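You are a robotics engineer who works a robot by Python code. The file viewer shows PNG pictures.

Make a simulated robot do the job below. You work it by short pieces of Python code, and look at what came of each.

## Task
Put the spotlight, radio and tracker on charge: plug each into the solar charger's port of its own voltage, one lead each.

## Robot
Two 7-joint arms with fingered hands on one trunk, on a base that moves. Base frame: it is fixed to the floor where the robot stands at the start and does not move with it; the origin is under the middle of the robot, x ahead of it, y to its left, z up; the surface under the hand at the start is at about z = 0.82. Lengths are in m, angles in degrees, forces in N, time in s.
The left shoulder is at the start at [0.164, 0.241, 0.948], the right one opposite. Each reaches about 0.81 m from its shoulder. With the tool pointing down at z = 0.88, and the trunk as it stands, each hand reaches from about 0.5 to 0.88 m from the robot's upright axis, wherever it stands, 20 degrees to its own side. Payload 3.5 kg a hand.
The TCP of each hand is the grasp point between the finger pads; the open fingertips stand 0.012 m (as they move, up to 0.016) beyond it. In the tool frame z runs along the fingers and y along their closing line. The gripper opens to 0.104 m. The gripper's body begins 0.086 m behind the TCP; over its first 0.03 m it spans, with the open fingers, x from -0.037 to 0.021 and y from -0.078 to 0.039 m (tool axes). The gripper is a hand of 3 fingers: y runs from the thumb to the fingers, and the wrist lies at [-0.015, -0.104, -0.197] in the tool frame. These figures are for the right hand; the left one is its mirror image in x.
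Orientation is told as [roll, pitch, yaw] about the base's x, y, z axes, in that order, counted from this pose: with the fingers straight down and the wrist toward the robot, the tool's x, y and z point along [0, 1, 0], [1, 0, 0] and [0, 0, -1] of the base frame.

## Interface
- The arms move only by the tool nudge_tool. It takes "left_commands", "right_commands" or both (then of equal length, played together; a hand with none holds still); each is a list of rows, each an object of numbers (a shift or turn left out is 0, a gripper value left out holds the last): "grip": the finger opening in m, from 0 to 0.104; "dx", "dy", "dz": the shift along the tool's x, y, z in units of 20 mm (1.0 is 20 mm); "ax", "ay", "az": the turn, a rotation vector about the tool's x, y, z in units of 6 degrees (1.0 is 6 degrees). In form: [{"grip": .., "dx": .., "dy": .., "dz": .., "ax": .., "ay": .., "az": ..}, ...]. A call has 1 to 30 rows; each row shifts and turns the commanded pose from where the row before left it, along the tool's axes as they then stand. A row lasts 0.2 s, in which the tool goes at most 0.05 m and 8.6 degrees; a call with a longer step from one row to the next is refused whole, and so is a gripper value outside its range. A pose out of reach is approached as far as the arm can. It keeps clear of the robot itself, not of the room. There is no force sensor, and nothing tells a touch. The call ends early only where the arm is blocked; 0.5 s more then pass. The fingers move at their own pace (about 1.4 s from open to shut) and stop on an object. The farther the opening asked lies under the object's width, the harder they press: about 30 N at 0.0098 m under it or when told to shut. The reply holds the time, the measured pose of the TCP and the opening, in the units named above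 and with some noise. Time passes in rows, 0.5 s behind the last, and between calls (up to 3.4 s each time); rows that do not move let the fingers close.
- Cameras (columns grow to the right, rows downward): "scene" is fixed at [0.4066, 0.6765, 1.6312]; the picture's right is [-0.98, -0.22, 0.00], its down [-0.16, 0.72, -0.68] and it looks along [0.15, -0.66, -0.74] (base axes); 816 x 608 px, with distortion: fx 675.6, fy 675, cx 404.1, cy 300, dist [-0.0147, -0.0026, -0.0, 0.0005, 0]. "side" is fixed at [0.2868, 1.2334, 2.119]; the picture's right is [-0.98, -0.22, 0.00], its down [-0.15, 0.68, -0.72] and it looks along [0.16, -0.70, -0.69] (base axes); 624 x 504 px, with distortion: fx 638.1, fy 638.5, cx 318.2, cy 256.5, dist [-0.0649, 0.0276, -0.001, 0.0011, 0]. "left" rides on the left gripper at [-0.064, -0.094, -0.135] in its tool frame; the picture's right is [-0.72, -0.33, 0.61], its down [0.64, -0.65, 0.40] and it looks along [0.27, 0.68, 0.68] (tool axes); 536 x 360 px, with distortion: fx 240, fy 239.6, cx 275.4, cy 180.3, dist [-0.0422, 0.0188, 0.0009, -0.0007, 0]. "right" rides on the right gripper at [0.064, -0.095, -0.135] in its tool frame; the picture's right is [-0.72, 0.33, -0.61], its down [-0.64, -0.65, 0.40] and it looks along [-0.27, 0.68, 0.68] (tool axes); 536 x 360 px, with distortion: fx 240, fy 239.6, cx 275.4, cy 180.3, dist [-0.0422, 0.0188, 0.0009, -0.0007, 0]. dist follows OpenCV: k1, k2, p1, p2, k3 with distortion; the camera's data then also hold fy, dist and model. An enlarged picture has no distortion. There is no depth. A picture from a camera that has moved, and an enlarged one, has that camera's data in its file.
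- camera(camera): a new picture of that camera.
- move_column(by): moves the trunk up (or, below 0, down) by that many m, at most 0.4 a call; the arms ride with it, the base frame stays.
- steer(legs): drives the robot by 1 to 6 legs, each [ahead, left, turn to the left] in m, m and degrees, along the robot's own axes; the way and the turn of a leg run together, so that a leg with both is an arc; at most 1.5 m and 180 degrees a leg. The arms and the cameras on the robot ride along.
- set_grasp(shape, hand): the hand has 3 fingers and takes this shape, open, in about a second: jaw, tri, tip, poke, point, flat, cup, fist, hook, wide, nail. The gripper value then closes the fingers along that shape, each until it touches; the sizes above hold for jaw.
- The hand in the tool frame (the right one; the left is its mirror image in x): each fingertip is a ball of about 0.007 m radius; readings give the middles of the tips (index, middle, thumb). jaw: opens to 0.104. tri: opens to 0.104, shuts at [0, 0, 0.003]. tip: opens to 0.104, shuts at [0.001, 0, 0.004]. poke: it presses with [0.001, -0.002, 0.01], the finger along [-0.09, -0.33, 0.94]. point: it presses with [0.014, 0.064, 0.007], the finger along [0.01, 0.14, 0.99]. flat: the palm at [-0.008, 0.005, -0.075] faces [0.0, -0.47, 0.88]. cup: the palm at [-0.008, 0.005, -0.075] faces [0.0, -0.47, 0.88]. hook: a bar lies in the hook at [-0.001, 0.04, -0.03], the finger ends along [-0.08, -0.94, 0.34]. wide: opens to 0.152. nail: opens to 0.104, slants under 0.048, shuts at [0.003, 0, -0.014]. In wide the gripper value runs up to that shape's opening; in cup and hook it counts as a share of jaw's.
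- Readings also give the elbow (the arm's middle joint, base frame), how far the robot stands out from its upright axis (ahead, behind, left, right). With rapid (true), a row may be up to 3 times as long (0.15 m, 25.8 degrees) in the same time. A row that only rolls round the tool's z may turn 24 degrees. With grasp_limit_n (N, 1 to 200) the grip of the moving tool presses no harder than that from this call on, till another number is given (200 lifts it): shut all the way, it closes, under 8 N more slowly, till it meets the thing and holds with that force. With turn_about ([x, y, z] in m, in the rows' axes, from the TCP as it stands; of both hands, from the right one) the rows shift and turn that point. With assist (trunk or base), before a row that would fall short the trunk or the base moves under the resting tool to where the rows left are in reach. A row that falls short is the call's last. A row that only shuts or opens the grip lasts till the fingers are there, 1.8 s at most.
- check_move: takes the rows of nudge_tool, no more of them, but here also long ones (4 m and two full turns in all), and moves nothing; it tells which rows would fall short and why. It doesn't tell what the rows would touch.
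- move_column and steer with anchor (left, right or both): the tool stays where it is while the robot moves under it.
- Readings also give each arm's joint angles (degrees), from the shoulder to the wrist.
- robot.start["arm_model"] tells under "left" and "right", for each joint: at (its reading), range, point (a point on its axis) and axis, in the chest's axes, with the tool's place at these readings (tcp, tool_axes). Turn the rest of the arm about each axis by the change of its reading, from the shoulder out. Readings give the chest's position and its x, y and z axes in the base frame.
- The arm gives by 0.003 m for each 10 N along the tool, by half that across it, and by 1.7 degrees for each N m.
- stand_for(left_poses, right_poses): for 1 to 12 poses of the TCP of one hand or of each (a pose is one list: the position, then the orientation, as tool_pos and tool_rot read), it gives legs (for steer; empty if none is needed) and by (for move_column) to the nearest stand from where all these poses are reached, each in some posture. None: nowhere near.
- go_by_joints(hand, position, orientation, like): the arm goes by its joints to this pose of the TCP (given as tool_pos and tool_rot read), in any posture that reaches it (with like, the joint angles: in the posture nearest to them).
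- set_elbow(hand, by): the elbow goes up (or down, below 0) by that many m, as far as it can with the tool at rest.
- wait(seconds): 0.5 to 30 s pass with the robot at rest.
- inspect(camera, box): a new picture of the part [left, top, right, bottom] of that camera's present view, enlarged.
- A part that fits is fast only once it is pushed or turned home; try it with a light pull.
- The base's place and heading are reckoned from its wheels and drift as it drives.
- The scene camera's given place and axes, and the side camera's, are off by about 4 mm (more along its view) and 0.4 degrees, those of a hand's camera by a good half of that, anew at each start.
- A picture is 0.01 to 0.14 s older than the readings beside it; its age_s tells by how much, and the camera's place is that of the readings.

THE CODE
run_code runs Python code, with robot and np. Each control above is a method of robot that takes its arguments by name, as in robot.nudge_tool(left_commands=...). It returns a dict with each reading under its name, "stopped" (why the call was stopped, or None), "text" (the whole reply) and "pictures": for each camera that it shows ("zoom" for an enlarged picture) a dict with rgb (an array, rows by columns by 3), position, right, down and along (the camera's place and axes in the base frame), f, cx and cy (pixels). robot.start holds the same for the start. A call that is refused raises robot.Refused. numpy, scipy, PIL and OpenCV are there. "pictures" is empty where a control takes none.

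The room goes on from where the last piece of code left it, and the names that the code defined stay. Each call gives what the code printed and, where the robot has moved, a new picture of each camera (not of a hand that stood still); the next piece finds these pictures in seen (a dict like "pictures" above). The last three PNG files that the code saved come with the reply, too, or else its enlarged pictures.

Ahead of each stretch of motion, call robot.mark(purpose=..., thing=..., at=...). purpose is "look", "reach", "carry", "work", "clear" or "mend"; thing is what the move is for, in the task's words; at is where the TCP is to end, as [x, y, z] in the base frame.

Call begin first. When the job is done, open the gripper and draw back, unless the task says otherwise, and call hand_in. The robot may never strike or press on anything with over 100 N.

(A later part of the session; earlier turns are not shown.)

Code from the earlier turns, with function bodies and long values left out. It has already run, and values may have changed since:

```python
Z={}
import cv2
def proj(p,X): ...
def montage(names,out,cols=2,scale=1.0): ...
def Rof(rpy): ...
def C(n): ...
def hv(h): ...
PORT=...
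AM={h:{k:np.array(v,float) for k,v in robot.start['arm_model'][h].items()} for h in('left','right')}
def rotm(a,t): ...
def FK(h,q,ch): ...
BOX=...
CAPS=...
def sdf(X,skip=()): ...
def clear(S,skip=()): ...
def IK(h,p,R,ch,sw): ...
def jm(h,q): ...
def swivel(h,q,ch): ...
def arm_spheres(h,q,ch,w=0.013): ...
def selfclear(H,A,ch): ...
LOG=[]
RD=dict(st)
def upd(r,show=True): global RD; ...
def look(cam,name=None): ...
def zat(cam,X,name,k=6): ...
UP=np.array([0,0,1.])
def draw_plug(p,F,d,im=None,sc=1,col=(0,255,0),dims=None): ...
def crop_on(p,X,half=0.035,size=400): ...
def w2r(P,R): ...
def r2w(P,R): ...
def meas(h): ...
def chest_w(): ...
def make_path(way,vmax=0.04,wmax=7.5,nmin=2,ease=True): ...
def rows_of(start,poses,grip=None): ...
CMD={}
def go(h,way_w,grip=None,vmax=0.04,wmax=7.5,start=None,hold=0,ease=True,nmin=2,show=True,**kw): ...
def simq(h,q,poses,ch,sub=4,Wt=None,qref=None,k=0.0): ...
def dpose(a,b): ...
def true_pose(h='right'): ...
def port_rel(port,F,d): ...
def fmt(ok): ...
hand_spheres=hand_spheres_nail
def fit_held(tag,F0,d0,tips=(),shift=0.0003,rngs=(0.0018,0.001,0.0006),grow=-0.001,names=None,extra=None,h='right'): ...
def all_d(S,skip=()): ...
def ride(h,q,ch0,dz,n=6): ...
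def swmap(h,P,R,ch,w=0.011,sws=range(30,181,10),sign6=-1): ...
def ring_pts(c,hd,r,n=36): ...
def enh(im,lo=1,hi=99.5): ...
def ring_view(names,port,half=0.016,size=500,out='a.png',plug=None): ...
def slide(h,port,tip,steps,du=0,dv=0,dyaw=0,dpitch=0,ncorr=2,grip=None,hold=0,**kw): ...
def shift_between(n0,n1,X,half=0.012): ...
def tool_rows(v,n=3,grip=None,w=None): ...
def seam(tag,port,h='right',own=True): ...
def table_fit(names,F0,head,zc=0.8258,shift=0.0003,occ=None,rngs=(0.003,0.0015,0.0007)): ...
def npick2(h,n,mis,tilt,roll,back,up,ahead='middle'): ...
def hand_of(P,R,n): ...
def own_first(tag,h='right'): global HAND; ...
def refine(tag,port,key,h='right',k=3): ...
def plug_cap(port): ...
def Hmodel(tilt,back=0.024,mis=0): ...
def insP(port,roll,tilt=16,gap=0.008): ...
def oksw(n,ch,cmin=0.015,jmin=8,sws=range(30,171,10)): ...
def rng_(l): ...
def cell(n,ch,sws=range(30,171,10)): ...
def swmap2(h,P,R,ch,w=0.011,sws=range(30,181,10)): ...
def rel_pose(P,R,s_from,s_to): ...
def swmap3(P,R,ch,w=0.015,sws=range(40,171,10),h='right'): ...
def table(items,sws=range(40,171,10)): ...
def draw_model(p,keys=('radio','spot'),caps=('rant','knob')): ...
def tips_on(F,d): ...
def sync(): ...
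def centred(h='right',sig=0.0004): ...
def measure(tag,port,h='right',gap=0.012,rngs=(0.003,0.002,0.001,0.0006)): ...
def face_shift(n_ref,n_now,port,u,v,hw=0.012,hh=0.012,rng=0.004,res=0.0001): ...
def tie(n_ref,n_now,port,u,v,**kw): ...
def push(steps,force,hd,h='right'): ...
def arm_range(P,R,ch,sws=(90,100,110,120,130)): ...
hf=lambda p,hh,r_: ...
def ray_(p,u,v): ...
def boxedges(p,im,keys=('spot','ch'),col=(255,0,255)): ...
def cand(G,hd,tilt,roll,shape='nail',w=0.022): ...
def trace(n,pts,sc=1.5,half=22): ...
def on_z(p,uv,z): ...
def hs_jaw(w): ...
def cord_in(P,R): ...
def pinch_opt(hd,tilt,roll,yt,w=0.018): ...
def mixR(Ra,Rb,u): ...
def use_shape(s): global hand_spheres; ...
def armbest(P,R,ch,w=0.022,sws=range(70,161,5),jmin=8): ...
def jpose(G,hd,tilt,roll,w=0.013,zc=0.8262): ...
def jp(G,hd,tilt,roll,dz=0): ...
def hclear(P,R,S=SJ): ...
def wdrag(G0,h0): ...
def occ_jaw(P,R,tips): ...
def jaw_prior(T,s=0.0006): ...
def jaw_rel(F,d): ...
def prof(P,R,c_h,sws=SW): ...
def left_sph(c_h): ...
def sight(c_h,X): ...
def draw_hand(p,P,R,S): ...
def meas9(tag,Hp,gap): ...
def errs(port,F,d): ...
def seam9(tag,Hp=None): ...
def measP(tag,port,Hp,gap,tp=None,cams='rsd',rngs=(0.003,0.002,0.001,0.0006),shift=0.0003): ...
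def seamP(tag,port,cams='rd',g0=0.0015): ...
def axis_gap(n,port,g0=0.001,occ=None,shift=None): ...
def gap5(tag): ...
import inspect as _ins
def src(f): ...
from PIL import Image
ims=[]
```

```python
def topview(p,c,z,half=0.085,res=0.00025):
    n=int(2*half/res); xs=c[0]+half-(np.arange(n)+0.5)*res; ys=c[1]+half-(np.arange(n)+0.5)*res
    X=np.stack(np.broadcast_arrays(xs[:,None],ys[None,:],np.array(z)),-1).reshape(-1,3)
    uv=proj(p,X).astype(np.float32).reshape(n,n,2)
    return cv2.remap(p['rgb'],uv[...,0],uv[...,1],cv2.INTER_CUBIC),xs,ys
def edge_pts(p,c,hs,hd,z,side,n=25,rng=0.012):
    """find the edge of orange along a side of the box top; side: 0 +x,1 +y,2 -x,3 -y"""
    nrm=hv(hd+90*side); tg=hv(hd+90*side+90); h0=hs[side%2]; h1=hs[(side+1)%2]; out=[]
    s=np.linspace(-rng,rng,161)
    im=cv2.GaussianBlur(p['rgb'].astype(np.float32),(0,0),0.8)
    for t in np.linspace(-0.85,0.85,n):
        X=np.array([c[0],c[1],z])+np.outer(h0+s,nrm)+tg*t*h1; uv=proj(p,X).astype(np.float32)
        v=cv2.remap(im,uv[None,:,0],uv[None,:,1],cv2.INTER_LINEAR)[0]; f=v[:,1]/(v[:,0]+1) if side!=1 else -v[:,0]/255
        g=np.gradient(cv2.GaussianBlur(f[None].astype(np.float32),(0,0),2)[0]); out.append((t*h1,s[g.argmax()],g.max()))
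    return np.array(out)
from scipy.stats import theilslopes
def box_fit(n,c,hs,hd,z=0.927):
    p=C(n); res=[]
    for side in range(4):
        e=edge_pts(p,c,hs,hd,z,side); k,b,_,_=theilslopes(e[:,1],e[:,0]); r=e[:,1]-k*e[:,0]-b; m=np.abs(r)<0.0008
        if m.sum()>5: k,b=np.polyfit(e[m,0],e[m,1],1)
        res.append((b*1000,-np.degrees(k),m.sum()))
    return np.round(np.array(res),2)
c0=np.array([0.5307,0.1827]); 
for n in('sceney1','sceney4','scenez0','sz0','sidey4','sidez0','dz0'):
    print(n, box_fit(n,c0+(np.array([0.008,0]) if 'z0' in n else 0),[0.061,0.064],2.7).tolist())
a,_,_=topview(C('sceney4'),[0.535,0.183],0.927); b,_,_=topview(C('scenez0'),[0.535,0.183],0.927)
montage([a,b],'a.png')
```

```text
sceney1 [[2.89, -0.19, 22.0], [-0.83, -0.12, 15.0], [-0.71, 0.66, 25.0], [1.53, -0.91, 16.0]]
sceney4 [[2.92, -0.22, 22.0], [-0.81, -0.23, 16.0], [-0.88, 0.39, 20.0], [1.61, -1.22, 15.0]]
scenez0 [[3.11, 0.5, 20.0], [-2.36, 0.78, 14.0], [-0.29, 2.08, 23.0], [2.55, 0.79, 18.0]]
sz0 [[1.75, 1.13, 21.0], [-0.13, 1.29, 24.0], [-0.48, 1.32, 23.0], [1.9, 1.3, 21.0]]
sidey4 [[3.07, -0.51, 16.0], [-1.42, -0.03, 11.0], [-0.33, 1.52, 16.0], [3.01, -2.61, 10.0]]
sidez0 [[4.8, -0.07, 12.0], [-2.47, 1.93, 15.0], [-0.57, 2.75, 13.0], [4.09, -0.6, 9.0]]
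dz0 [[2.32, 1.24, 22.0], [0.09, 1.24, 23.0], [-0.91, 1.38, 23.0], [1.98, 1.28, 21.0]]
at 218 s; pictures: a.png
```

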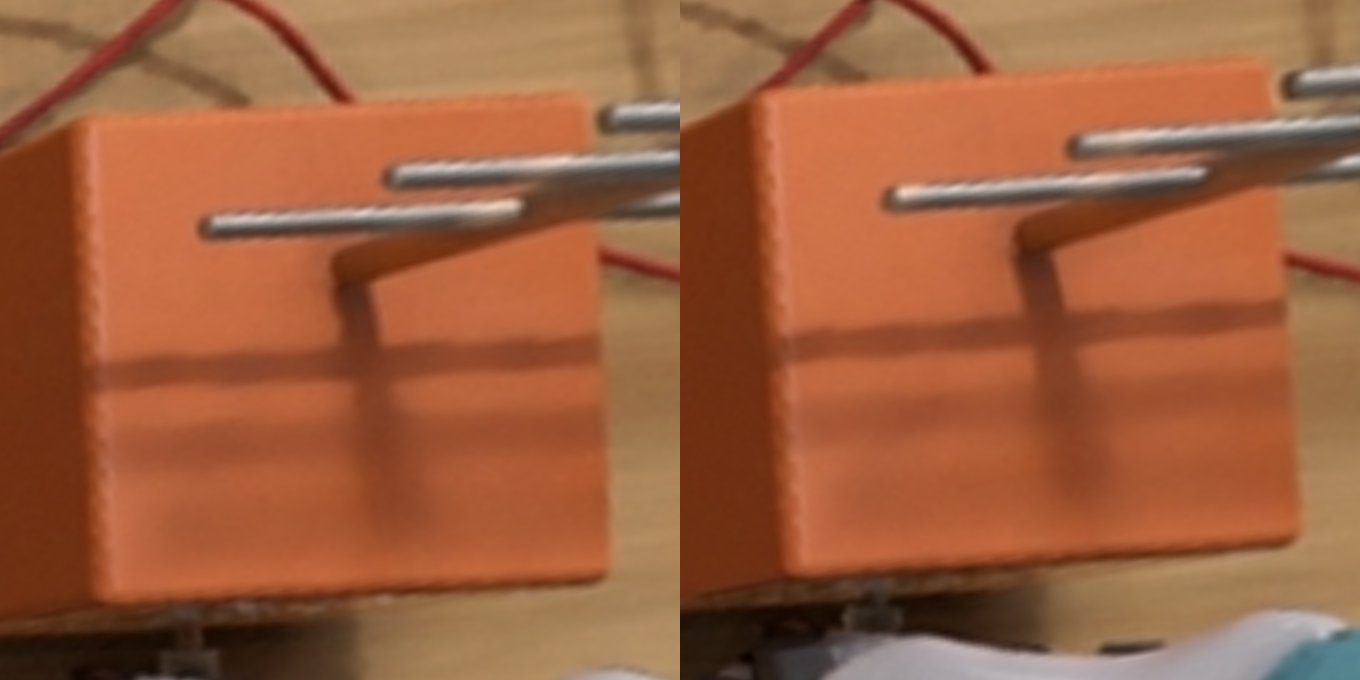

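```python
BOX0=dict(BOX); CAPS0=dict(CAPS); PORT0=dict(PORT)
# new pose from the sharp zooms
cN=np.array([0.5387,0.1827,0.874])+hv(2.7)*0.0013+hv(92.7)*(-0.001)
print(cN)
BOX['tr']=(cN,[0.0617,0.065,0.055],4.0)
Rz=rotm(UP,np.radians(1.3)); c_old=np.array([0.5320,0.1830,0.874])
for k in('mast','a1','a2','a3'):
    a,b,r=CAPS0[k]; CAPS[k]=(list(cN+Rz@(np.array(a)-c_old)),list(cN+Rz@(np.array(b)-c_old)),r)
PORT['tr']=(np.r_[(cN-0.0617*hv(4.0))[:2],0.8614],4.0); print(PORT['tr'],{k:np.round(CAPS[k][:2],4).tolist() for k in('mast','a1','a2','a3')})
zat('scene',[0.47,0.19,0.875],'sz1',6); zat('side',[0.47,0.19,0.875],'dz1',6)
def line_on(p,im,A,B,col=(0,255,255),n=40):
    for t in np.linspace(0,1,n):
        uv=proj(p,np.array(A)*(1-t)+np.array(B)*t); cv2.circle(im,(int(round(uv[0])),int(round(uv[1]))),1,col,-1)
ims=[]
for n in('sz1','dz1'):
    p=crop_on(C(n),[0.47,0.19,0.875],0.04,800); im=enh(p['rgb']); im0=im.copy()
    c,hd=PORT['tr']
    for g,col in((0,(0,255,255)),(0.005,(255,255,0)),(0.010,(255,0,255))):
        for v in (0,0.03):
            line_on(p,im,c-g*hv(hd)+hv(hd+90)*v-UP*0.03,c-g*hv(hd)+hv(hd+90)*v+UP*0.05,col,25) if v==0 else None
    ims+= [im0,im]
montage(ims[:2],'a.png'); montage(ims[2:],'b.png')
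H,A=arm_spheres('right',RD['right_joint angles'],chest_w(),RD['right_gripper_width'])
P,R=true_pose(); S=hand_spheres('right',0.0078); Hs=np.c_[S[:,:3]@R.T+P,S[:,3]]
c,hd=PORT['tr']
for i,s in enumerate(Hs[:38]):
    v=s[:3]-c; print(i,'along %.1f left %.1f up %.1f  clear %.1f'%(v@hv(hd)*1000,v@hv(hd+90)*1000,v[2]*1000,(-v@hv(hd)-s[3])*1000))
print('pic-cmd',dpose(w2r(P,R),CMD['right']), r2w(*CMD['right'])[0], P)
```

```text
[0.54   0.1818 0.874 ]
(array([0.4785, 0.1775, 0.8614]), 4.0) {'mast': [[0.5605, 0.1822, 0.93], [0.5605, 0.1822, 1.088]], 'a1': [[0.5568, 0.2362, 1.079], [0.5643, 0.1273, 1.079]], 'a2': [[0.5556, 0.2471, 1.035], [0.5645, 0.1173, 1.035]], 'a3': [[0.5543, 0.2571, 0.99], [0.5657, 0.1073, 0.99]]}
0 along -23.4 left 14.2 up -2.6  clear 15.9
1 along -25.1 left 22.3 up -0.6  clear 16.8
2 along -26.7 left 30.4 up 1.3  clear 17.7
3 along -28.5 left 38.2 up 5.1  clear 19.3
4 along -30.2 left 45.9 up 8.8  clear 20.9
5 along -32.0 left 53.7 up 12.6  clear 22.5
6 along -37.1 left 52.9 up 21.4  clear 27.4
7 along -42.1 left 52.2 up 30.2  clear 32.4
8 along -47.2 left 51.4 up 39.0  clear 37.3
9 along -52.3 left 50.7 up 47.8  clear 42.3
10 along -27.8 left 13.5 up 45.3  clear 20.3
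11 along -23.7 left 13.6 up 36.4  clear 15.4
12 along -19.5 left 13.7 up 27.5  clear 10.5
13 along -18.2 left 20.9 up 23.5  clear 9.0
14 along -16.9 left 28.1 up 19.4  clear 7.5
15 along -15.6 left 35.2 up 15.4  clear 6.1
16 along -18.7 left 39.7 up 25.9  clear 9.1
17 along -21.9 left 44.1 up 36.4  clear 12.1
18 along -25.0 left 48.6 up 46.9  clear 15.2
19 along -28.2 left 53.1 up 57.4  clear 18.2
20 along -24.5 left -7.3 up 5.2  clear 16.0
21 along -26.5 left -17.4 up 12.5  clear 17.5
22 along -28.5 left -27.5 up 19.7  clear 19.0
23 along -31.6 left -25.4 up 29.8  clear 21.3
24 along -34.7 left -23.2 up 39.8  clear 23.5
25 along -37.8 left -21.0 up 49.8  clear 25.8
26 along -40.1 left -13.7 up 59.5  clear 25.1
27 along -42.4 left -6.3 up 69.2  clear 26.4
28 along -32.1 left 42.8 up 72.3  clear 14.1
29 along -35.8 left 29.8 up 83.8  clear 16.3
30 along -39.5 left 16.7 up 95.3  clear 18.5
31 along -43.2 left 3.7 up 106.8  clear 20.7
32 along -46.9 left -9.3 up 118.3  clear 22.9
33 along -50.8 left 41.9 up 65.4  clear 32.8
34 along -52.7 left 28.9 up 77.6  clear 33.2
35 along -54.5 left 16.0 up 89.8  clear 33.5
36 along -56.3 left 3.1 up 102.0  clear 33.8
37 along -58.1 left -9.9 up 114.2  clear 34.1
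pic-cmd [-2.59 -0.32 -1.02 -0.09  0.17  0.31] [0.4648 0.1773 0.8509] [0.4622 0.1769 0.8499]
at 218 s; pictures: a.png, b.png
```

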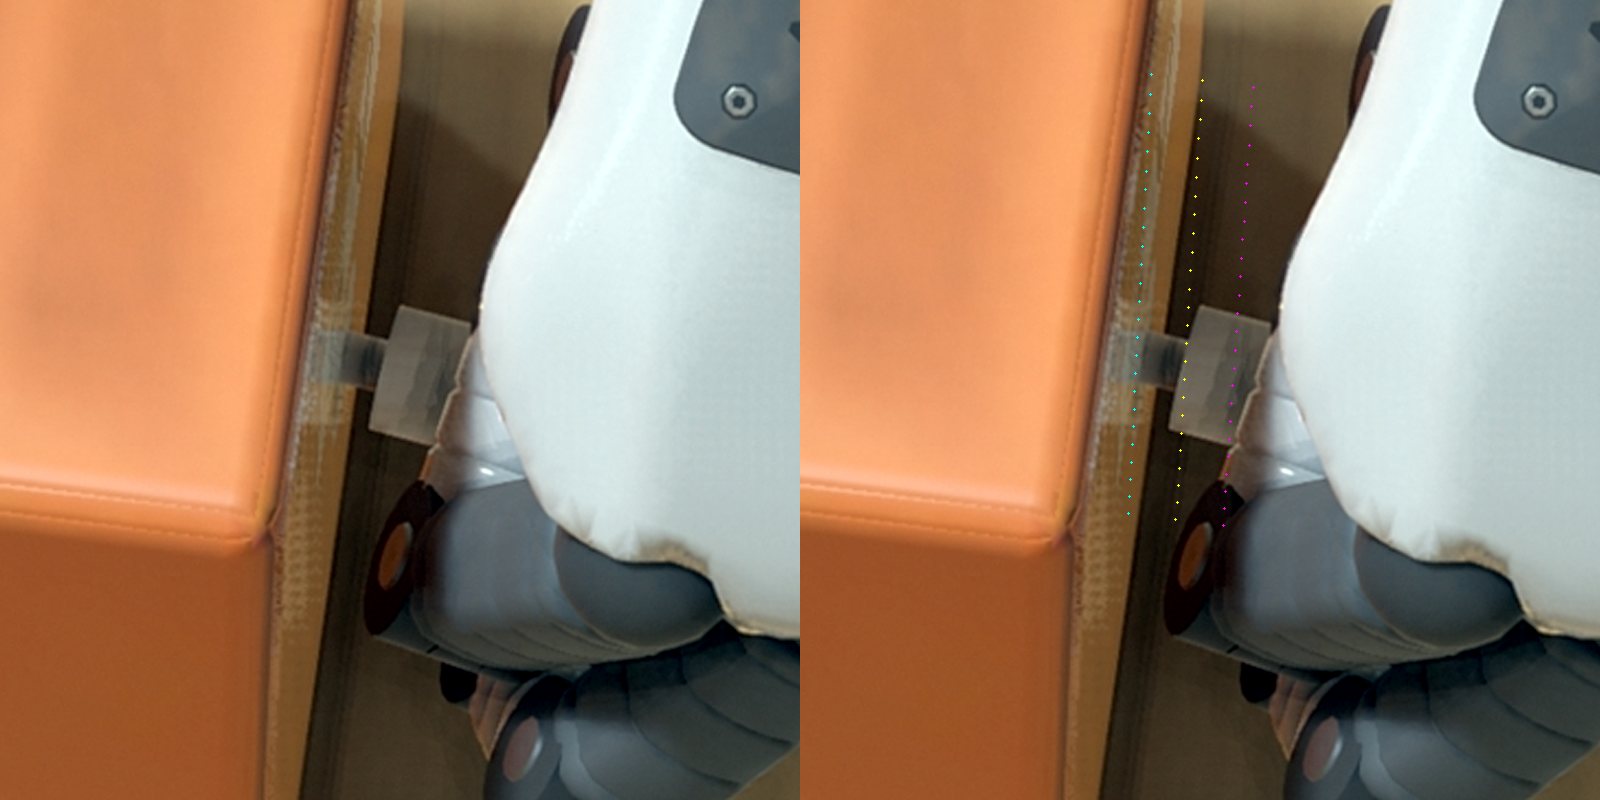

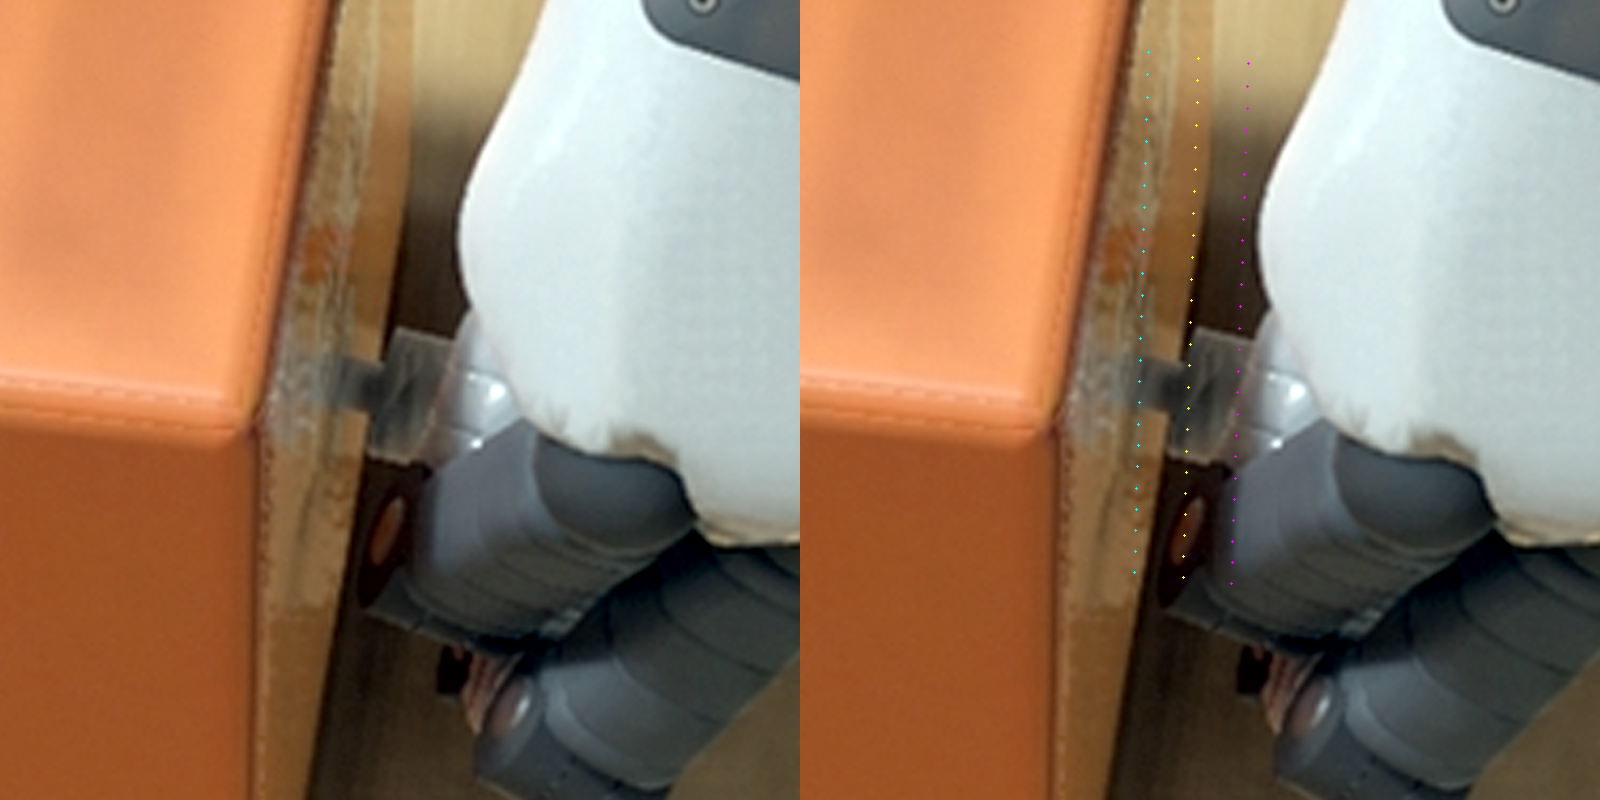

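```python
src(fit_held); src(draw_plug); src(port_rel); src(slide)
c,hd=PORT['tr']
for k in('r','s','d'): Z[k+'z2']=Z[{'r':'rz0','s':'sz1','d':'dz1'}[k]]
F,d,H_=fit_held('z2',c-0.0047*hv(hd),hv(hd),shift=0.0008,rngs=(0.002,0.0012,0.0006),names=['rz2','sz2','dz2']); port_rel('tr',F,d); tips_on(F,d)
```

```text
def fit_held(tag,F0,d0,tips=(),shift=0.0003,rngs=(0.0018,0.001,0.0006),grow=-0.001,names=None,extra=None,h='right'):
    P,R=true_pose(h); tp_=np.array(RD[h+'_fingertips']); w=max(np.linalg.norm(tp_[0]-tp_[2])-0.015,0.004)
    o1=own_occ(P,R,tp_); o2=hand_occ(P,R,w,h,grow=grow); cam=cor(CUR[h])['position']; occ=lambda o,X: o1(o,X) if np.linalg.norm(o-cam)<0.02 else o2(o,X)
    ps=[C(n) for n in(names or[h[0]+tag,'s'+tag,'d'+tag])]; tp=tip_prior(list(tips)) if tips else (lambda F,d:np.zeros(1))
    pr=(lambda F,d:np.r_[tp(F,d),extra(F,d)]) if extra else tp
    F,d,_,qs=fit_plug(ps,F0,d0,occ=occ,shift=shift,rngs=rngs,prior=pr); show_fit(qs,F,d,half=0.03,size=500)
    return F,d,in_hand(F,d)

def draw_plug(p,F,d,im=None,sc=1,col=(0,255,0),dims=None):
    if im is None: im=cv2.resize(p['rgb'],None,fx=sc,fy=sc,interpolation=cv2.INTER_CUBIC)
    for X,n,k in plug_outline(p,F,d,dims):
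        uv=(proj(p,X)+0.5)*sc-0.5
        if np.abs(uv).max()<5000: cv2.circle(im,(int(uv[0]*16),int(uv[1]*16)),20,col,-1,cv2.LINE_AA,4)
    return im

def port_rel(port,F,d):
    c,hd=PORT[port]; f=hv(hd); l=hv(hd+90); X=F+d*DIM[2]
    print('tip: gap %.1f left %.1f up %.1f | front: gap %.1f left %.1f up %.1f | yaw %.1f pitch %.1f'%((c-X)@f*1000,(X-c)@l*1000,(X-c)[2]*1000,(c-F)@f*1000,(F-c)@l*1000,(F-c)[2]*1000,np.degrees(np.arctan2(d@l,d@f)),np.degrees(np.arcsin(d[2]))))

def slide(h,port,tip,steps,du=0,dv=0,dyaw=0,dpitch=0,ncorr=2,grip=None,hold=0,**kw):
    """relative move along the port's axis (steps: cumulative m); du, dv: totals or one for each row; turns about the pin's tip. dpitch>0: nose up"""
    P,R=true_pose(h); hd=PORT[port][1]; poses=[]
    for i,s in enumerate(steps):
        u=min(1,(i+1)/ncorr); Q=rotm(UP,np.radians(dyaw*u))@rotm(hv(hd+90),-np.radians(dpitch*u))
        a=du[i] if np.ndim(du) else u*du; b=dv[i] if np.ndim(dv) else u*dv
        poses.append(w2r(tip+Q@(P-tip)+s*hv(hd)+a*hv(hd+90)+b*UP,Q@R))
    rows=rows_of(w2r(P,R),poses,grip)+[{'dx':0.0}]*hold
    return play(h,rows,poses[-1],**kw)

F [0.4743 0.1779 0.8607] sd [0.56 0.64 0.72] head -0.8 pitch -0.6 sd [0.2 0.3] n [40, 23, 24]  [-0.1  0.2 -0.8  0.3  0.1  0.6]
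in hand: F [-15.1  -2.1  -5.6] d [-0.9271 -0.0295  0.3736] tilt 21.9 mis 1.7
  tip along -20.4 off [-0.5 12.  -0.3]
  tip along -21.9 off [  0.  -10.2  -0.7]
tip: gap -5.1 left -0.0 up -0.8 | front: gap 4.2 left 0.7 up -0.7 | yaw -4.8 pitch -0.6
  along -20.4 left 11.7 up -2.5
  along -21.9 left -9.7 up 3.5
at 218 s; pictures: fit.png
```

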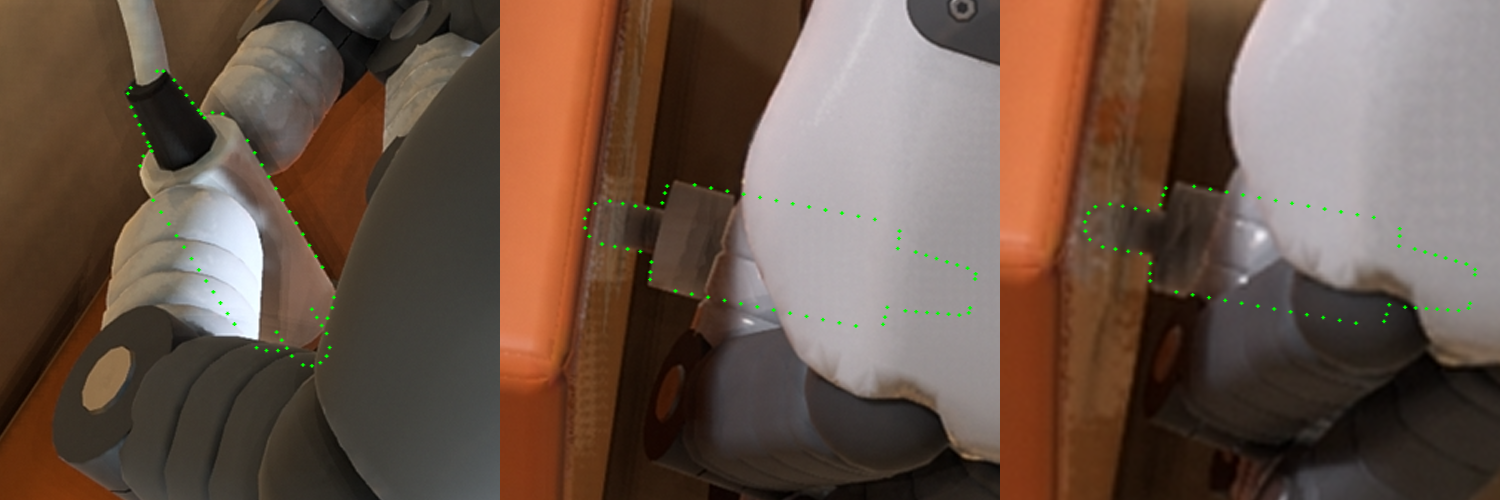

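```python
ch=chest_w(); qL=np.array(RD['left_joint angles']); qR=np.array(RD['right_joint angles'])
pL,RL,PP,AA=FK('left',qL,ch); print('left now',pL,'shoulder',PP[1],'elbow',PP[3],'wrist',PP[5],'swivel',swivel('left',qL,ch))
print('upper',np.linalg.norm(PP[3]-PP[1]),'fore',np.linalg.norm(PP[5]-PP[3])); print(AM['left']['range'].tolist(),AM['left']['at'])
HR,AR=arm_spheres('right',qR,ch,0.0078); RIGHT=np.r_[HR,AR]
def left_S(w):
    S=hs_jaw(w).copy(); S[:,0]*=-1; return S
def left_arm(q,w,ch=ch):
    p,R,P,A=FK('left',q,ch); H=left_S(w); H=np.c_[H[:,:3]@R.T+p,H[:,3]]
    return H,arm_spheres('left',q,ch,w)[1]
def to_right(S): 
    D=np.linalg.norm(S[:,None,:3]-RIGHT[None,:,:3],axis=2)-S[:,None,3]-RIGHT[None,:,3]; return D.min()
def Rlean(yaw,back,side):
    """fingers' side heading yaw; back: top of the hand leans toward -x (deg); side: top leans toward +y"""
    y=hv(yaw); z=-UP; R=np.array([np.cross(y,z),y,z]).T
    return rotm(hv(4),-np.radians(side))@rotm(hv(94),-np.radians(back))@R
def scan(P,R,w=0.0,sws=range(0,131,10)):
    out=''
    for sw in sws:
        Q=IK('left',np.array(P),R,ch,sw); b=max(Q,key=lambda q:jm('left',q)) if Q is not None and len(Q) else None
        if b is None or jm('left',b)<0: out+='      --   '; continue
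        H,A=left_arm(b,w); out+=' %3.0f/%-2.0f/%-3.0f'%(min(clear(A)[0],selfclear(H,A,ch),to_right(A))*1000,jm('left',b),b[5])
    S=left_S(w); H=np.c_[S[:,:3]@R.T+P,S[:,3]]; W=P+R@np.array([0.015,-0.104,-0.197])
    cc=clear(H,('table','tr')); c2=np.array(sdf(H[:,:3],())['tr'])-H[:,3]
    return 'reach %.3f hand %.0f%s%d tr %.0f(%d) right %.0f |'%(np.linalg.norm(W-PP[1]),cc[0]*1000,cc[1],cc[2],c2.min()*1000,c2.argmin(),to_right(H)*1000)+out
print('brace behind')
for yaw in(-60,-86):
  for back,side in((-10,0),(-10,20),(-10,40)):
    print(yaw,back,side,scan(np.array([0.615,0.195,0.88]),Rlean(yaw,back,side)))
print('press on top')
for yaw in(-20,-45,-70,-86):
  for back,side in((0,0),(10,0),(10,15),(20,10)):
    print(yaw,back,side,scan(np.array([0.512,0.212,0.939]),Rlean(yaw,back,side)))
```

```text
left now [0.4484 0.5053 1.4868] shoulder [0.0647 0.3085 1.3445] elbow [0.1925 0.5549 1.4659] wrist [0.3479 0.4744 1.6843] swivel 60.273376220691354
upper 0.3030019557859877 fore 0.2799491401385005
[[-66.0, 170.0], [-23.0, 147.0], [-147.0, 147.0], [2.0, 144.0], [-164.0, 164.0], [-115.0, 115.0], [-172.0, 172.0]] [ 156.98   51.87  -67.5   105.02  101.6  -115.17   56.53]
brace behind
-60 -10 0 reach 0.607 hand -9a242 tr -0(22) right 97 |      --         --         --         --         --         --         --         --         --         --         --         --         --         --   
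-60 -10 20 reach 0.626 hand 32a342 tr -0(22) right 108 |      --         --         --         --         --         --         --         --         --         --         --         --         --         --   
-60 -10 40 reach 0.663 hand 50mast3 tr -0(22) right 117 |      --         --         --         --         --         --         --         --         --         --         --         --         --         --   
-86 -10 0 reach 0.652 hand 29a241 tr -0(0) right 133 |      --         --         --         --         --         --         --         --         --         --         --         --         --         --   
-86 -10 20 reach 0.671 hand 38mast5 tr -0(0) right 133 |      --         --         --         --         --         --         --         --         --         --         --         --         --         --   
-86 -10 40 reach 0.706 hand 38mast5 tr -0(0) right 133 |      --         --         --         --         --         --         --         --         --         --         --         --         --         --   
press on top
-20 0 0 reach 0.414 hand 0a317 tr -2(0) right 16 | -27/17/-77   7/23/-75  41/28/-73  52/33/-71  53/37/-68  55/40/-65  56/42/-61  56/43/-57  57/43/-53  59/40/-49  62/31/-45  66/23/-41  69/16/-37  65/8 /-34
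-20 10 0 reach 0.397 hand 8a316 tr -3(20) right 4 | -26/20/-65   6/26/-64  37/32/-63  53/37/-61  53/38/-60  54/38/-58  56/38/-56  57/38/-54  59/38/-53  62/37/-51  63/28/-49  59/20/-48  56/13/-47  53/6 /-46
-20 10 15 reach 0.404 hand 8a316 tr -3(20) right 22 | -12/22/-59  19/28/-56  50/34/-52  79/40/-49  86/40/-45  85/40/-42  85/40/-39  87/40/-37  90/40/-35  95/39/-34  96/29/-34  91/20/-34  88/12/-36  86/4 /-38
-20 20 10 reach 0.393 hand 15a315 tr -4(20) right 16 |  -9/24/-47  18/31/-45  45/37/-43  68/37/-41  68/37/-40  69/37/-40  73/37/-40  77/37/-41  82/37/-43  81/35/-45  77/26/-47  74/17/-49  71/9 /-52  69/2 /-55
-45 0 0 reach 0.437 hand 0a228 tr -2(0) right 32 | -16/16/-83  16/22/-79  48/27/-75  79/32/-71  84/37/-66  84/40/-60  85/43/-54  86/44/-48  84/44/-42  82/43/-36  81/34/-29  80/25/-23  79/17/-17  79/9 /-12
-45 10 0 reach 0.415 hand 11a316 tr -2(20) right 29 | -17/18/-73  17/25/-70  50/31/-66  77/36/-62  78/40/-57  80/43/-52  79/43/-47  79/43/-42  80/43/-38  83/41/-33  88/32/-29  94/23/-26  88/15/-24  82/7 /-23
-45 10 15 reach 0.430 hand 11a316 tr -4(20) right 28 |  -5/20/-69  28/27/-64  60/33/-58  88/38/-52 114/43/-46 114/47/-39 115/47/-33 114/47/-26 114/47/-20 116/44/-14 119/33/-10 121/23/-10 114/14/-15 114/6 /-20
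-45 20 10 reach 0.410 hand 17a315 tr -4(20) right 24 |  -7/22/-59  24/29/-54  54/35/-49  82/41/-44  97/42/-39  97/42/-33  96/42/-29  98/42/-25 102/42/-22 109/40/-22 107/30/-23 102/21/-26  99/12/-30  97/4 /-34
-70 0 0 reach 0.474 hand 4a228 tr -2(0) right 39 |  11/13/-93  33/19/-88  59/24/-84  72/29/-78  73/33/-72  75/36/-66  77/39/-60  76/40/-53  75/41/-46  74/40/-39  74/37/-33  73/27/-26  70/19/-20  66/10/16 
-70 10 0 reach 0.446 hand 17mast15 tr -2(0) right 30 |  -9/16/-86  21/22/-82  52/28/-77  82/33/-71  93/37/-65  92/41/-59  90/43/-52  88/45/-45  86/45/-38  85/44/-31  84/35/-24  84/26/-16  85/17/-9   94/9 /-2 
-70 10 15 reach 0.463 hand 19a315 tr -4(20) right 37 |   1/18/-83  30/24/-77  60/30/-71  88/35/-65 112/40/-58 111/44/-51 110/47/-44 110/48/-37 109/49/-30 108/46/-23 106/36/17  104/26/14  104/17/14  106/8 /-18
-70 20 10 reach 0.435 hand 24mast12 tr -3(20) right 24 |  -7/19/-76  26/26/-70  58/32/-64  89/38/-57 116/42/-51 116/46/-44 118/49/-37 117/49/-29 116/49/-22 116/44/-15 117/34/-7  115/24/-2  116/15/-8  118/6 /-16
-86 0 0 reach 0.501 hand 6a138 tr -2(0) right 32 |  33/11/-99  48/16/-95  57/21/-90  57/25/-85  58/29/-79  58/32/-73  59/34/-67  60/36/-61  62/36/-55  60/35/-49  59/34/-44  57/28/-39  55/20/34   54/11/32 
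-86 10 0 reach 0.470 hand 24mast13 tr -2(0) right 22 |   8/13/-94  31/19/-90  57/25/-85  76/29/-79  77/34/-73  78/37/-67  79/39/-60  77/41/-53  76/41/-46  75/41/-39  76/36/-33  76/27/-26  73/18/-20  69/10/17 
-86 10 15 reach 0.486 hand 24a228 tr -3(20) right 29 |  16/16/-91  39/22/-86  64/27/-80  89/32/-74  96/36/-68  97/40/-61  98/43/-54  96/44/-48  95/45/-42  94/44/36   92/37/31   91/27/28   91/18/27   92/9 /27 
-86 20 10 reach 0.453 hand 27mast12 tr -3(20) right 16 |  -4/18/-85  26/24/-80  57/30/-74  87/35/-67 109/40/-61 109/44/-54 108/46/-47 108/48/-39 108/49/-32 107/46/-25 106/35/-18 102/26/12   96/16/10   98/8 /13
at 218 s; pictures: none, as the robot has not moved
```

```python
wL=0.036
RLp=Rlean(-78,10,0)
# make the closing line level
print('y axis',RLp[:,1],'z axis',RLp[:,2])
def RL_(yaw,back):
    y=hv(yaw); z=-UP; R=np.array([np.cross(y,z),y,z]).T
    return rotm(y,np.radians(back))@R
for yaw in(-70,-78,-86):
  for back in(8,12):
    for x in(0.505,0.511):
      R=RL_(yaw,back); print(yaw,back,x,np.round(R[:,2],2),scan(np.array([x,0.203,0.939]),R,wL,sws=range(30,91,20)))
```

```text
y axis [ 0.2058 -0.9783  0.0242] z axis [ 0.1732  0.0121 -0.9848]
-70 8 0.505 [ 0.13  0.05 -0.99] reach 0.445 hand 20mast12 tr -2(0) right 23 |  79/31/-74  82/39/-62  78/43/-49  75/42/-34
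-70 8 0.511 [ 0.13  0.05 -0.99] reach 0.450 hand 15mast12 tr -2(0) right 29 |  79/31/-74  78/38/-62  75/42/-48  72/41/-34
-70 12 0.505 [ 0.2   0.07 -0.98] reach 0.434 hand 21mast12 tr -3(0) right 19 |  78/33/-71  80/40/-60  83/44/-47  81/43/-33
-70 12 0.511 [ 0.2   0.07 -0.98] reach 0.440 hand 15mast12 tr -3(0) right 24 |  78/32/-71  80/40/-60  80/43/-47  77/42/-33
-78 8 0.505 [ 0.14  0.03 -0.99] reach 0.457 hand 25mast12 tr -2(0) right 19 |  77/30/-77  77/38/-64  74/42/-51  72/41/-36
-78 8 0.511 [ 0.14  0.03 -0.99] reach 0.462 hand 19mast12 tr -2(0) right 25 |  73/30/-76  73/37/-64  71/41/-51  69/40/-37
-78 12 0.505 [ 0.2   0.04 -0.98] reach 0.445 hand 25mast11 tr -3(0) right 14 |  79/32/-74  83/39/-62  79/43/-48  76/42/-34
-78 12 0.511 [ 0.2   0.04 -0.98] reach 0.451 hand 19mast11 tr -3(0) right 20 |  79/31/-74  79/39/-62  75/42/-48  73/42/-34
-86 8 0.505 [ 0.14  0.01 -0.99] reach 0.469 hand 23a138 tr -2(0) right 15 |  71/29/-80  71/36/-68  70/40/-54  68/40/-40
-86 8 0.511 [ 0.14  0.01 -0.99] reach 0.475 hand 17a138 tr -2(0) right 21 |  68/28/-80  68/35/-67  68/39/-54  66/39/-41
-86 12 0.505 [ 0.21  0.01 -0.98] reach 0.458 hand 29mast10 tr -3(0) right 10 |  78/30/-77  78/38/-65  74/42/-51  73/41/-37
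-86 12 0.511 [ 0.21  0.01 -0.98] reach 0.463 hand 23mast10 tr -3(0) right 16 |  74/30/-77  74/37/-65  72/41/-51  70/40/-37
at 218 s; pictures: none, as the robot has not moved
```

```python
RLp=RL_(-75,8); PLp=np.array([0.509,0.207,0.9415])
stL=r2w(*meas('left')); print(stL[0])
hover=PLp+UP*0.012
wayL=[(np.array([0.452,0.385,1.20]),mixR(stL[1],RLp,0.6)),(np.array([0.483,0.262,1.02]),mixR(stL[1],RLp,0.95)),(hover+np.array([-0.006,0.012,0.018]),RLp),(hover,RLp)]
poses=make_path([stL]+wayL,0.045,8); Q=simq('left',qL,poses,ch,qref=AM['left']['at'],k=0.02)
for i,((P,R),q) in enumerate(zip(poses,Q)):
    w=0.104 if i<5 else wL
    H,A=left_arm(q,w); cc=clear(H,('table',)); 
    print(i,np.round(P,3),'hand %.0f%s%d right %.0f | arm %.0f%s right %.0f self %.0f sw %.0f jm %.0f'%(cc[0]*1000,cc[1],cc[2],to_right(H)*1000,clear(A)[0]*1000,clear(A)[1],to_right(A)*1000,selfclear(H,A,ch)*1000,swivel('left',q,ch),jm('left',q)),np.round(q).astype(int))
posesR=make_path([meas('left')]+[w2r(*w) for w in wayL],0.045,8); rowsL=rows_of(meas('left'),posesR,{3:wL})
print(robot.check_move(left_commands=rowsL)['text'])
# what did the trunk do in earlier moves?
print([ (l['time_s'],l['chest position'][2]) for l in LOG[-40::3]])
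print([ (l['time_s'],l['left_tool_pos']) for l in LOG[-40::6]])
```

```text
[0.4481 0.5066 1.4863]
0 [0.448 0.504 1.477] hand 478a10 right 488 | arm 504a1 right 371 self 233 sw 61 jm 1 [ 116   40  -56   85   78 -114   39]
1 [0.448 0.496 1.45 ] hand 449a10 right 466 | arm 503a1 right 371 self 242 sw 61 jm 5 [ 112   43  -55   92   80 -110   37]
2 [0.448 0.484 1.414] hand 408a10 right 437 | arm 503a1 right 371 self 224 sw 62 jm 11 [ 106   46  -54  100   83 -104   35]
3 [0.449 0.47  1.378] hand 366a10 right 408 | arm 503a1 right 371 self 212 sw 64 jm 17 [101  50 -54 106  85 -98  31]
4 [0.449 0.454 1.341] hand 323a10 right 374 | arm 502a1 right 371 self 194 sw 66 jm 23 [ 95  52 -54 112  86 -92  26]
5 [0.45  0.437 1.303] hand 291a10 right 332 | arm 469a1 right 371 self 177 sw 68 jm 28 [ 90  54 -55 116  86 -86  21]
6 [0.45  0.419 1.265] hand 251a10 right 293 | arm 435a1 right 371 self 169 sw 70 jm 25 [ 85  55 -56 119  85 -80  16]
7 [0.451 0.399 1.227] hand 211a10 right 253 | arm 400a1 right 371 self 166 sw 72 jm 22 [ 80  54 -59 122  84 -74   9]
8 [0.452 0.379 1.189] hand 173a10 right 213 | arm 364a1 right 353 self 165 sw 74 jm 21 [ 76  53 -62 123  82 -69   3]
9 [0.456 0.357 1.152] hand 137a10 right 176 | arm 328a1 right 318 self 167 sw 75 jm 22 [ 72  51 -65 122  81 -65  -5]
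10 [0.461 0.333 1.116] hand 102a112 right 140 | arm 290a1 right 282 self 171 sw 75 jm 25 [ 69  47 -69 119  79 -62 -12]
11 [0.468 0.308 1.08 ] hand 69a112 right 107 | arm 248a1 right 245 self 178 sw 75 jm 29 [ 67  42 -72 115  78 -60 -20]
12 [0.476 0.282 1.045] hand 48a115 right 78 | arm 204a1 right 208 self 186 sw 74 jm 34 [ 65  37 -76 110  77 -57 -27]
13 [0.486 0.255 1.012] hand 38a213 right 50 | arm 160a1 right 170 self 193 sw 74 jm 40 [ 63  31 -79 104  76 -55 -32]
14 [0.499 0.227 0.981] hand 28a312 right 32 | arm 116a1 right 132 self 190 sw 73 jm 47 [ 62  24 -82  97  76 -53 -37]
15 [0.507 0.212 0.961] hand 19tr0 right 29 | arm 92a1 right 109 self 178 sw 72 jm 44 [ 60  21 -83  92  75 -51 -38]
16 [0.509 0.207 0.954] hand 12tr0 right 29 | arm 83a1 right 102 self 175 sw 72 jm 43 [ 60  20 -84  91  75 -50 -39]
every row is in reach
left fingertips at the last pose, as now bent (base frame): [[0.526, 0.142, 0.949], [0.543, 0.145, 0.951], [0.503, 0.256, 0.951]]
[(145.8, 1.2528), (152.1, 1.2509), (157.8, 1.2519), (162.4, 1.3441), (173.3, 1.3436), (178.4, 1.3441), (186.8, 1.3436), (192.5, 1.3429), (195.4, 1.3429), (200.7, 1.3435), (203.9, 1.3447), (210.1, 1.3447), (215.2, 1.3435), (218.1, 1.3456)]
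[(145.8, [0.2063, 0.2375, 1.3935]), (157.8, [0.2068, 0.2379, 1.393]), (173.3, [0.4596, 0.4996, 1.486]), (186.8, [0.4575, 0.5, 1.4865]), (195.4, [0.4588, 0.4988, 1.4874]), (203.9, [0.4594, 0.5001, 1.4854]), (215.2, [0.4597, 0.5005, 1.4863])]
at 218 s; pictures: scene, side
```

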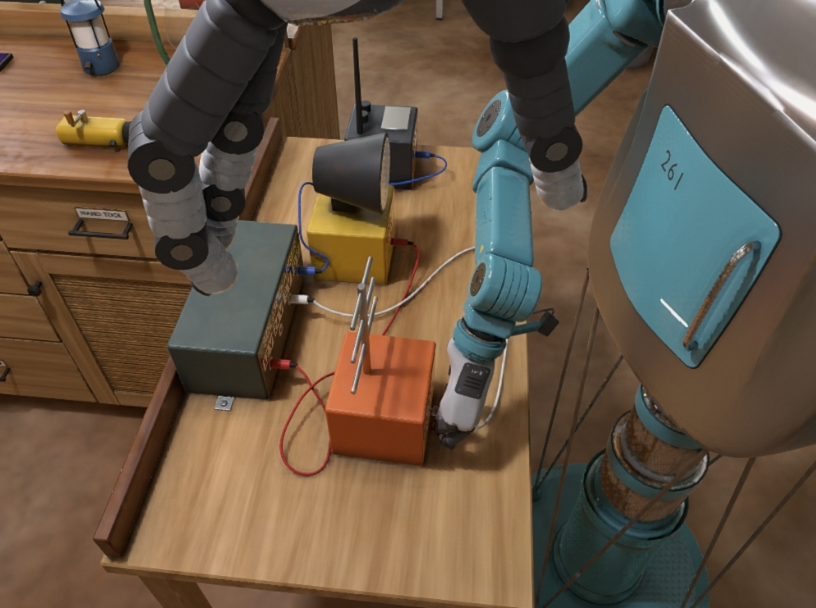

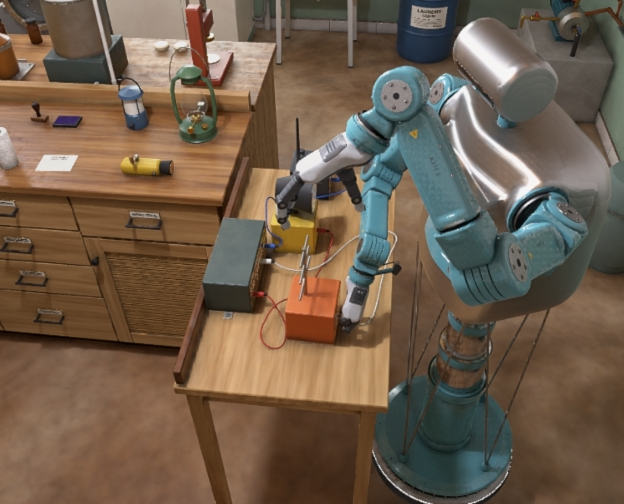

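```python
Ls=[l for l in LOG[-22:]]; print(Ls[0]['time_s'])
PL0=np.mean([l['left_tool_pos'] for l in Ls],0); RL0=Rof(np.mean([l['left_tool_rot'] for l in Ls],0)); print(PL0)
robot.mark(purpose='reach',thing='tracker',at=[float(v) for v in w2r(PLp,RLp)[0]])
r=go('left',wayL,grip={3:wL},start=(PL0,RL0),vmax=0.042,wmax=8)
print('right err',dpose(meas('right'),CMD['right']),RD['right_gripper_width'])
for k in('scene','side','right','left'): look(k,k+'z3')
```

```text
186.8
[0.4589 0.4998 1.4865]
rows 18 t 222.0 stopped None | err mm [ 0.1  0.5 -0.6] deg [0.1  0.03 0.15] | w 0.0349 tips [[-0.0061, 0.0244, 0.0042], [0.0109, 0.0252, 0.004], [-0.0004, -0.0262, 0.003]]
q [59.8, 19.7, -83.8, 90.5, 74.6, -50.0, -38.5] swivel 72 chest [0.1551, 0.0804, 1.3455] base [0.142, 0.0754, 24.6]
right err [-1.94 -1.71  0.37  0.06  0.09  0.2 ] 0.0077
at 222 s; pictures: scene, left, side
```

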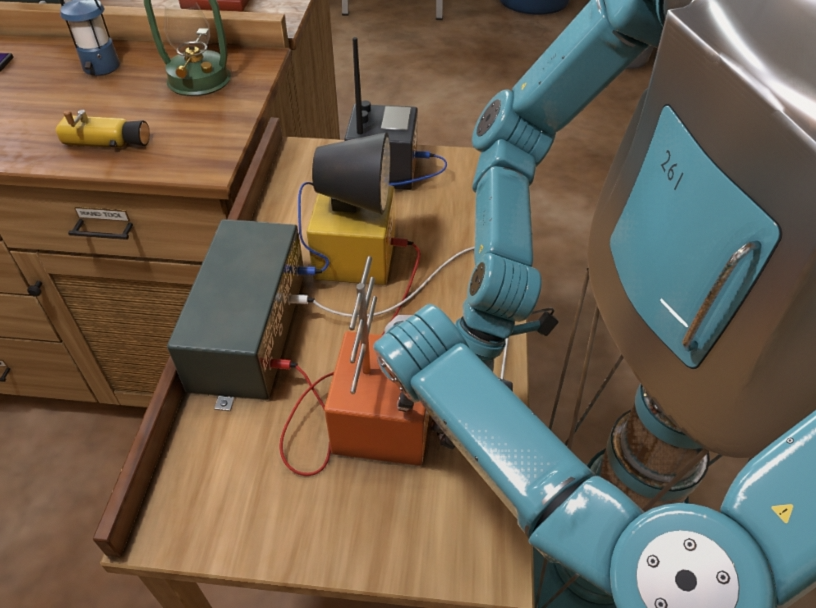

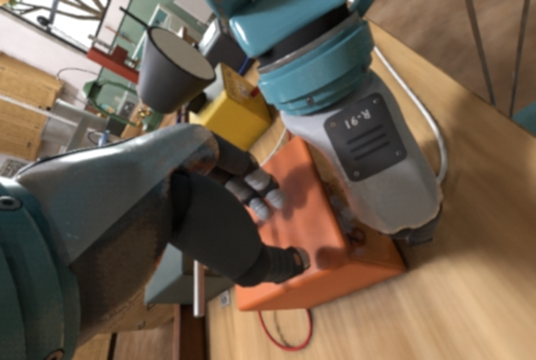

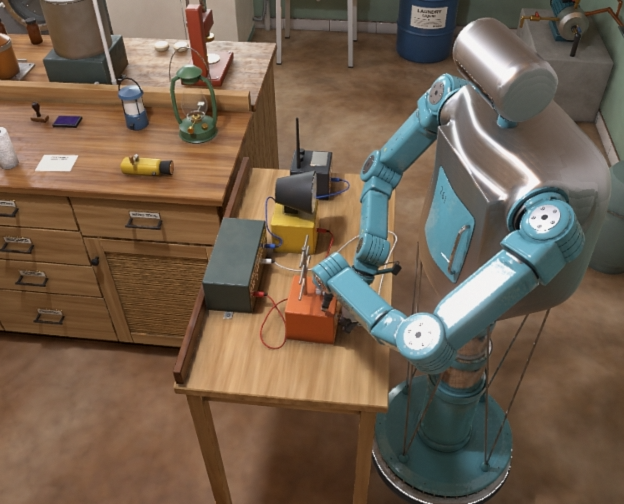

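```python
c,hd=PORT['tr']
zat('left',c-0.004*hv(hd),'lz3',5); zat('left',[0.505,0.21,0.93],'lz3b',2.5); zat('right',[0.465,0.178,0.861],'rz3',4); zat('side',c,'dz3',6)
p=C('lz3b'); im=boxedges(p,p['rgb'].copy(),('tr',))
montage([cv2.resize(enh(Z['lz3']['rgb']),None,fx=1.5,fy=1.5,interpolation=cv2.INTER_CUBIC),cv2.resize(im,None,fx=1.5,fy=1.5,interpolation=cv2.INTER_CUBIC)],'a.png')
montage([enh(Z['rz3']['rgb']),Z['dz3']['rgb']],'b.png')
P,R=true_pose('left'); print(P,[np.round(P+R@np.array(t),4) for t in RD['left_fingertips']])
P,R=true_pose('right'); print('pic-cmd right',dpose(w2r(P,R),CMD['right']))
```

```text
[0.5082 0.2084 0.9525] [array([0.5093, 0.1835, 0.9475]), array([0.5257, 0.1871, 0.95  ]), array([0.5013, 0.2337, 0.9495])]
pic-cmd right [-2.62 -1.98 -0.8   0.02  0.17  0.15]
at 222 s; pictures: a.png, b.png
```

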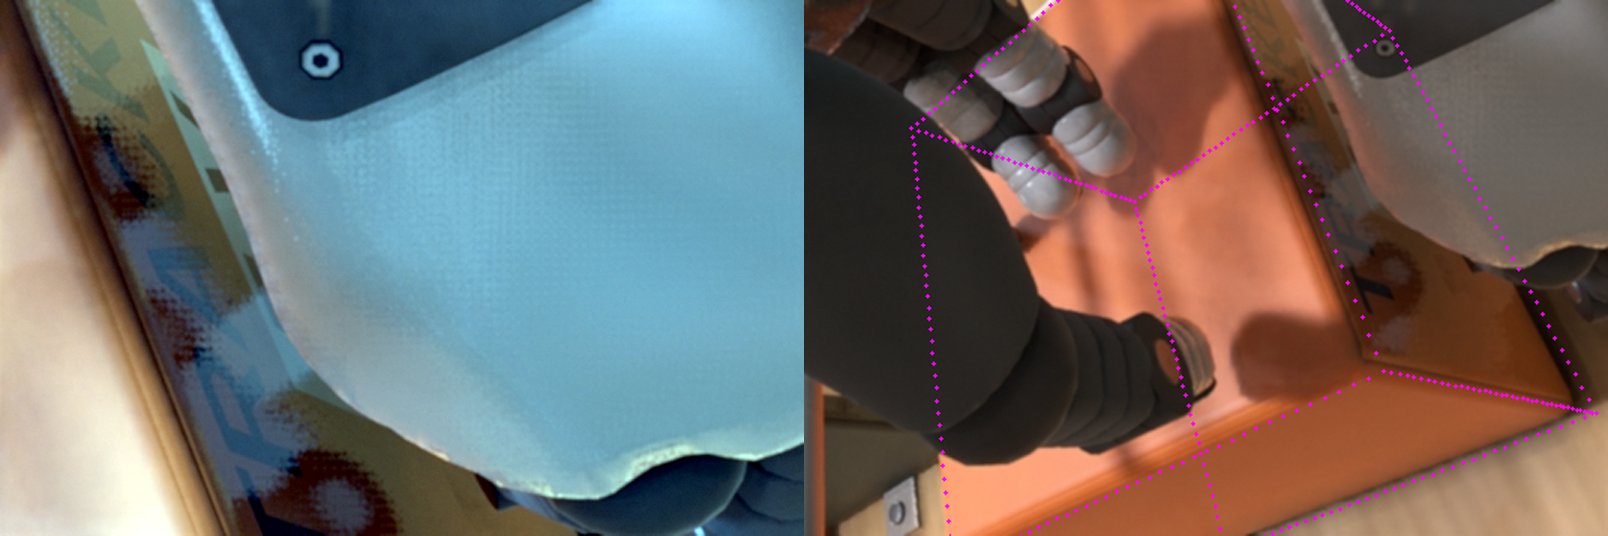

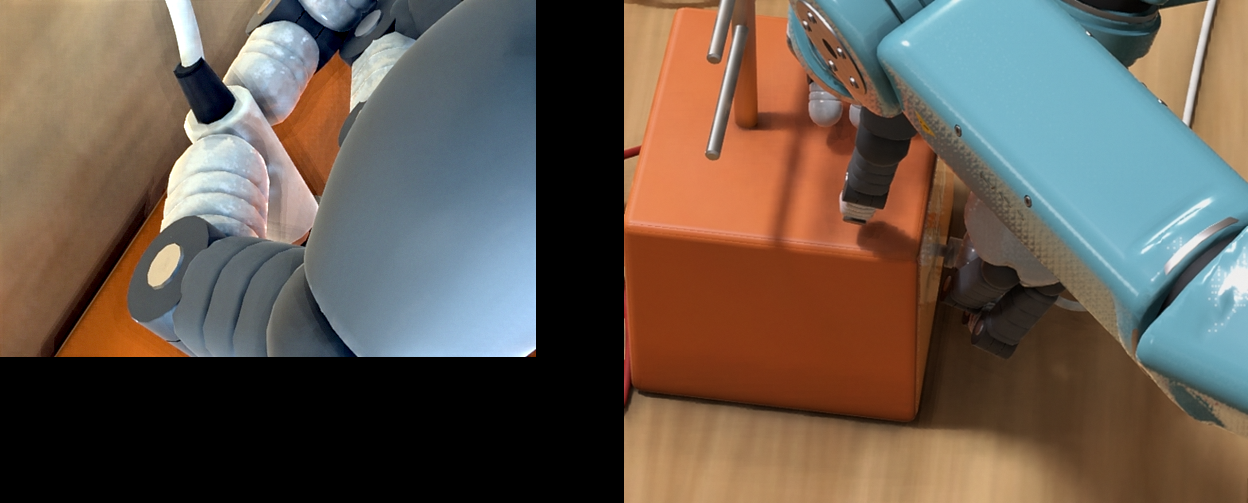

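```python
c,hd=PORT['tr']; tip=c+0.005*hv(hd)
PLc,RLc=r2w(*CMD['left']); PRc,RRc=r2w(*CMD['right'])
dz=(0.006,0.013,0.018,0.0215); us=(0.3,0.7,1,1)
posL=[w2r(PLc-UP*s+np.array([0,-0.002,0])*min(1,s/0.012),RLc) for s in dz]
posR=[]
for u in us:
    Q=rotm(UP,np.radians(4.5*u)); posR.append(w2r(tip+Q@(PRc-tip)+0.0005*u*hv(hd+90),Q@RRc))
robot.mark(purpose='work',thing='tracker',at=[float(v) for v in posL[-1][0]])
r=upd(robot.nudge_tool(left_commands=rows_of(CMD['left'],posL),right_commands=rows_of(CMD['right'],posR)),False)
CMD['left']=posL[-1]; CMD['right']=posR[-1]
print(r['stopped'],RD['time_s'],'L',dpose(meas('left'),CMD['left']),RD['left_fingertips'],'R',dpose(meas('right'),CMD['right']),RD['right_gripper_width'],RD['chest position'])
for k in('scene','side','right','left'): look(k,k+'z4')
zat('right',[0.465,0.178,0.861],'rz4',4); zat('side',c,'dz4',6); zat('left',[0.505,0.21,0.93],'lz4b',2.5)
for h in('left','right'):
    P,R=true_pose(h); print(h,'pic-cmd (world mm)',np.round((P-r2w(*CMD[h])[0])*1000,1))
montage([enh(crop_on(C(n),c,0.03,600)['rgb']) for n in('dz3','dz4')],'a.png')
montage([enh(Z['rz3']['rgb']),enh(Z['rz4']['rgb']),Z['lz3b']['rgb'],Z['lz4b']['rgb']],'b.png')
```

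```text
None 223.3 L [ 0.78 -3.46  9.88 -0.36 -0.19  0.15] [[-0.0064, 0.0223, 0.0029], [0.0109, 0.0252, 0.004], [0.0004, -0.0266, 0.0026]] R [-1.99 -2.14  0.17 -0.15  0.17  0.07] 0.0075 [0.1528, 0.0794, 1.3447]
left pic-cmd (world mm) [ 0.9 -1.3 10.5]
right pic-cmd (world mm) [-0.9 -2.5 -2. ]
at 223 s; pictures: scene, right, left, side, a.png, b.png
```

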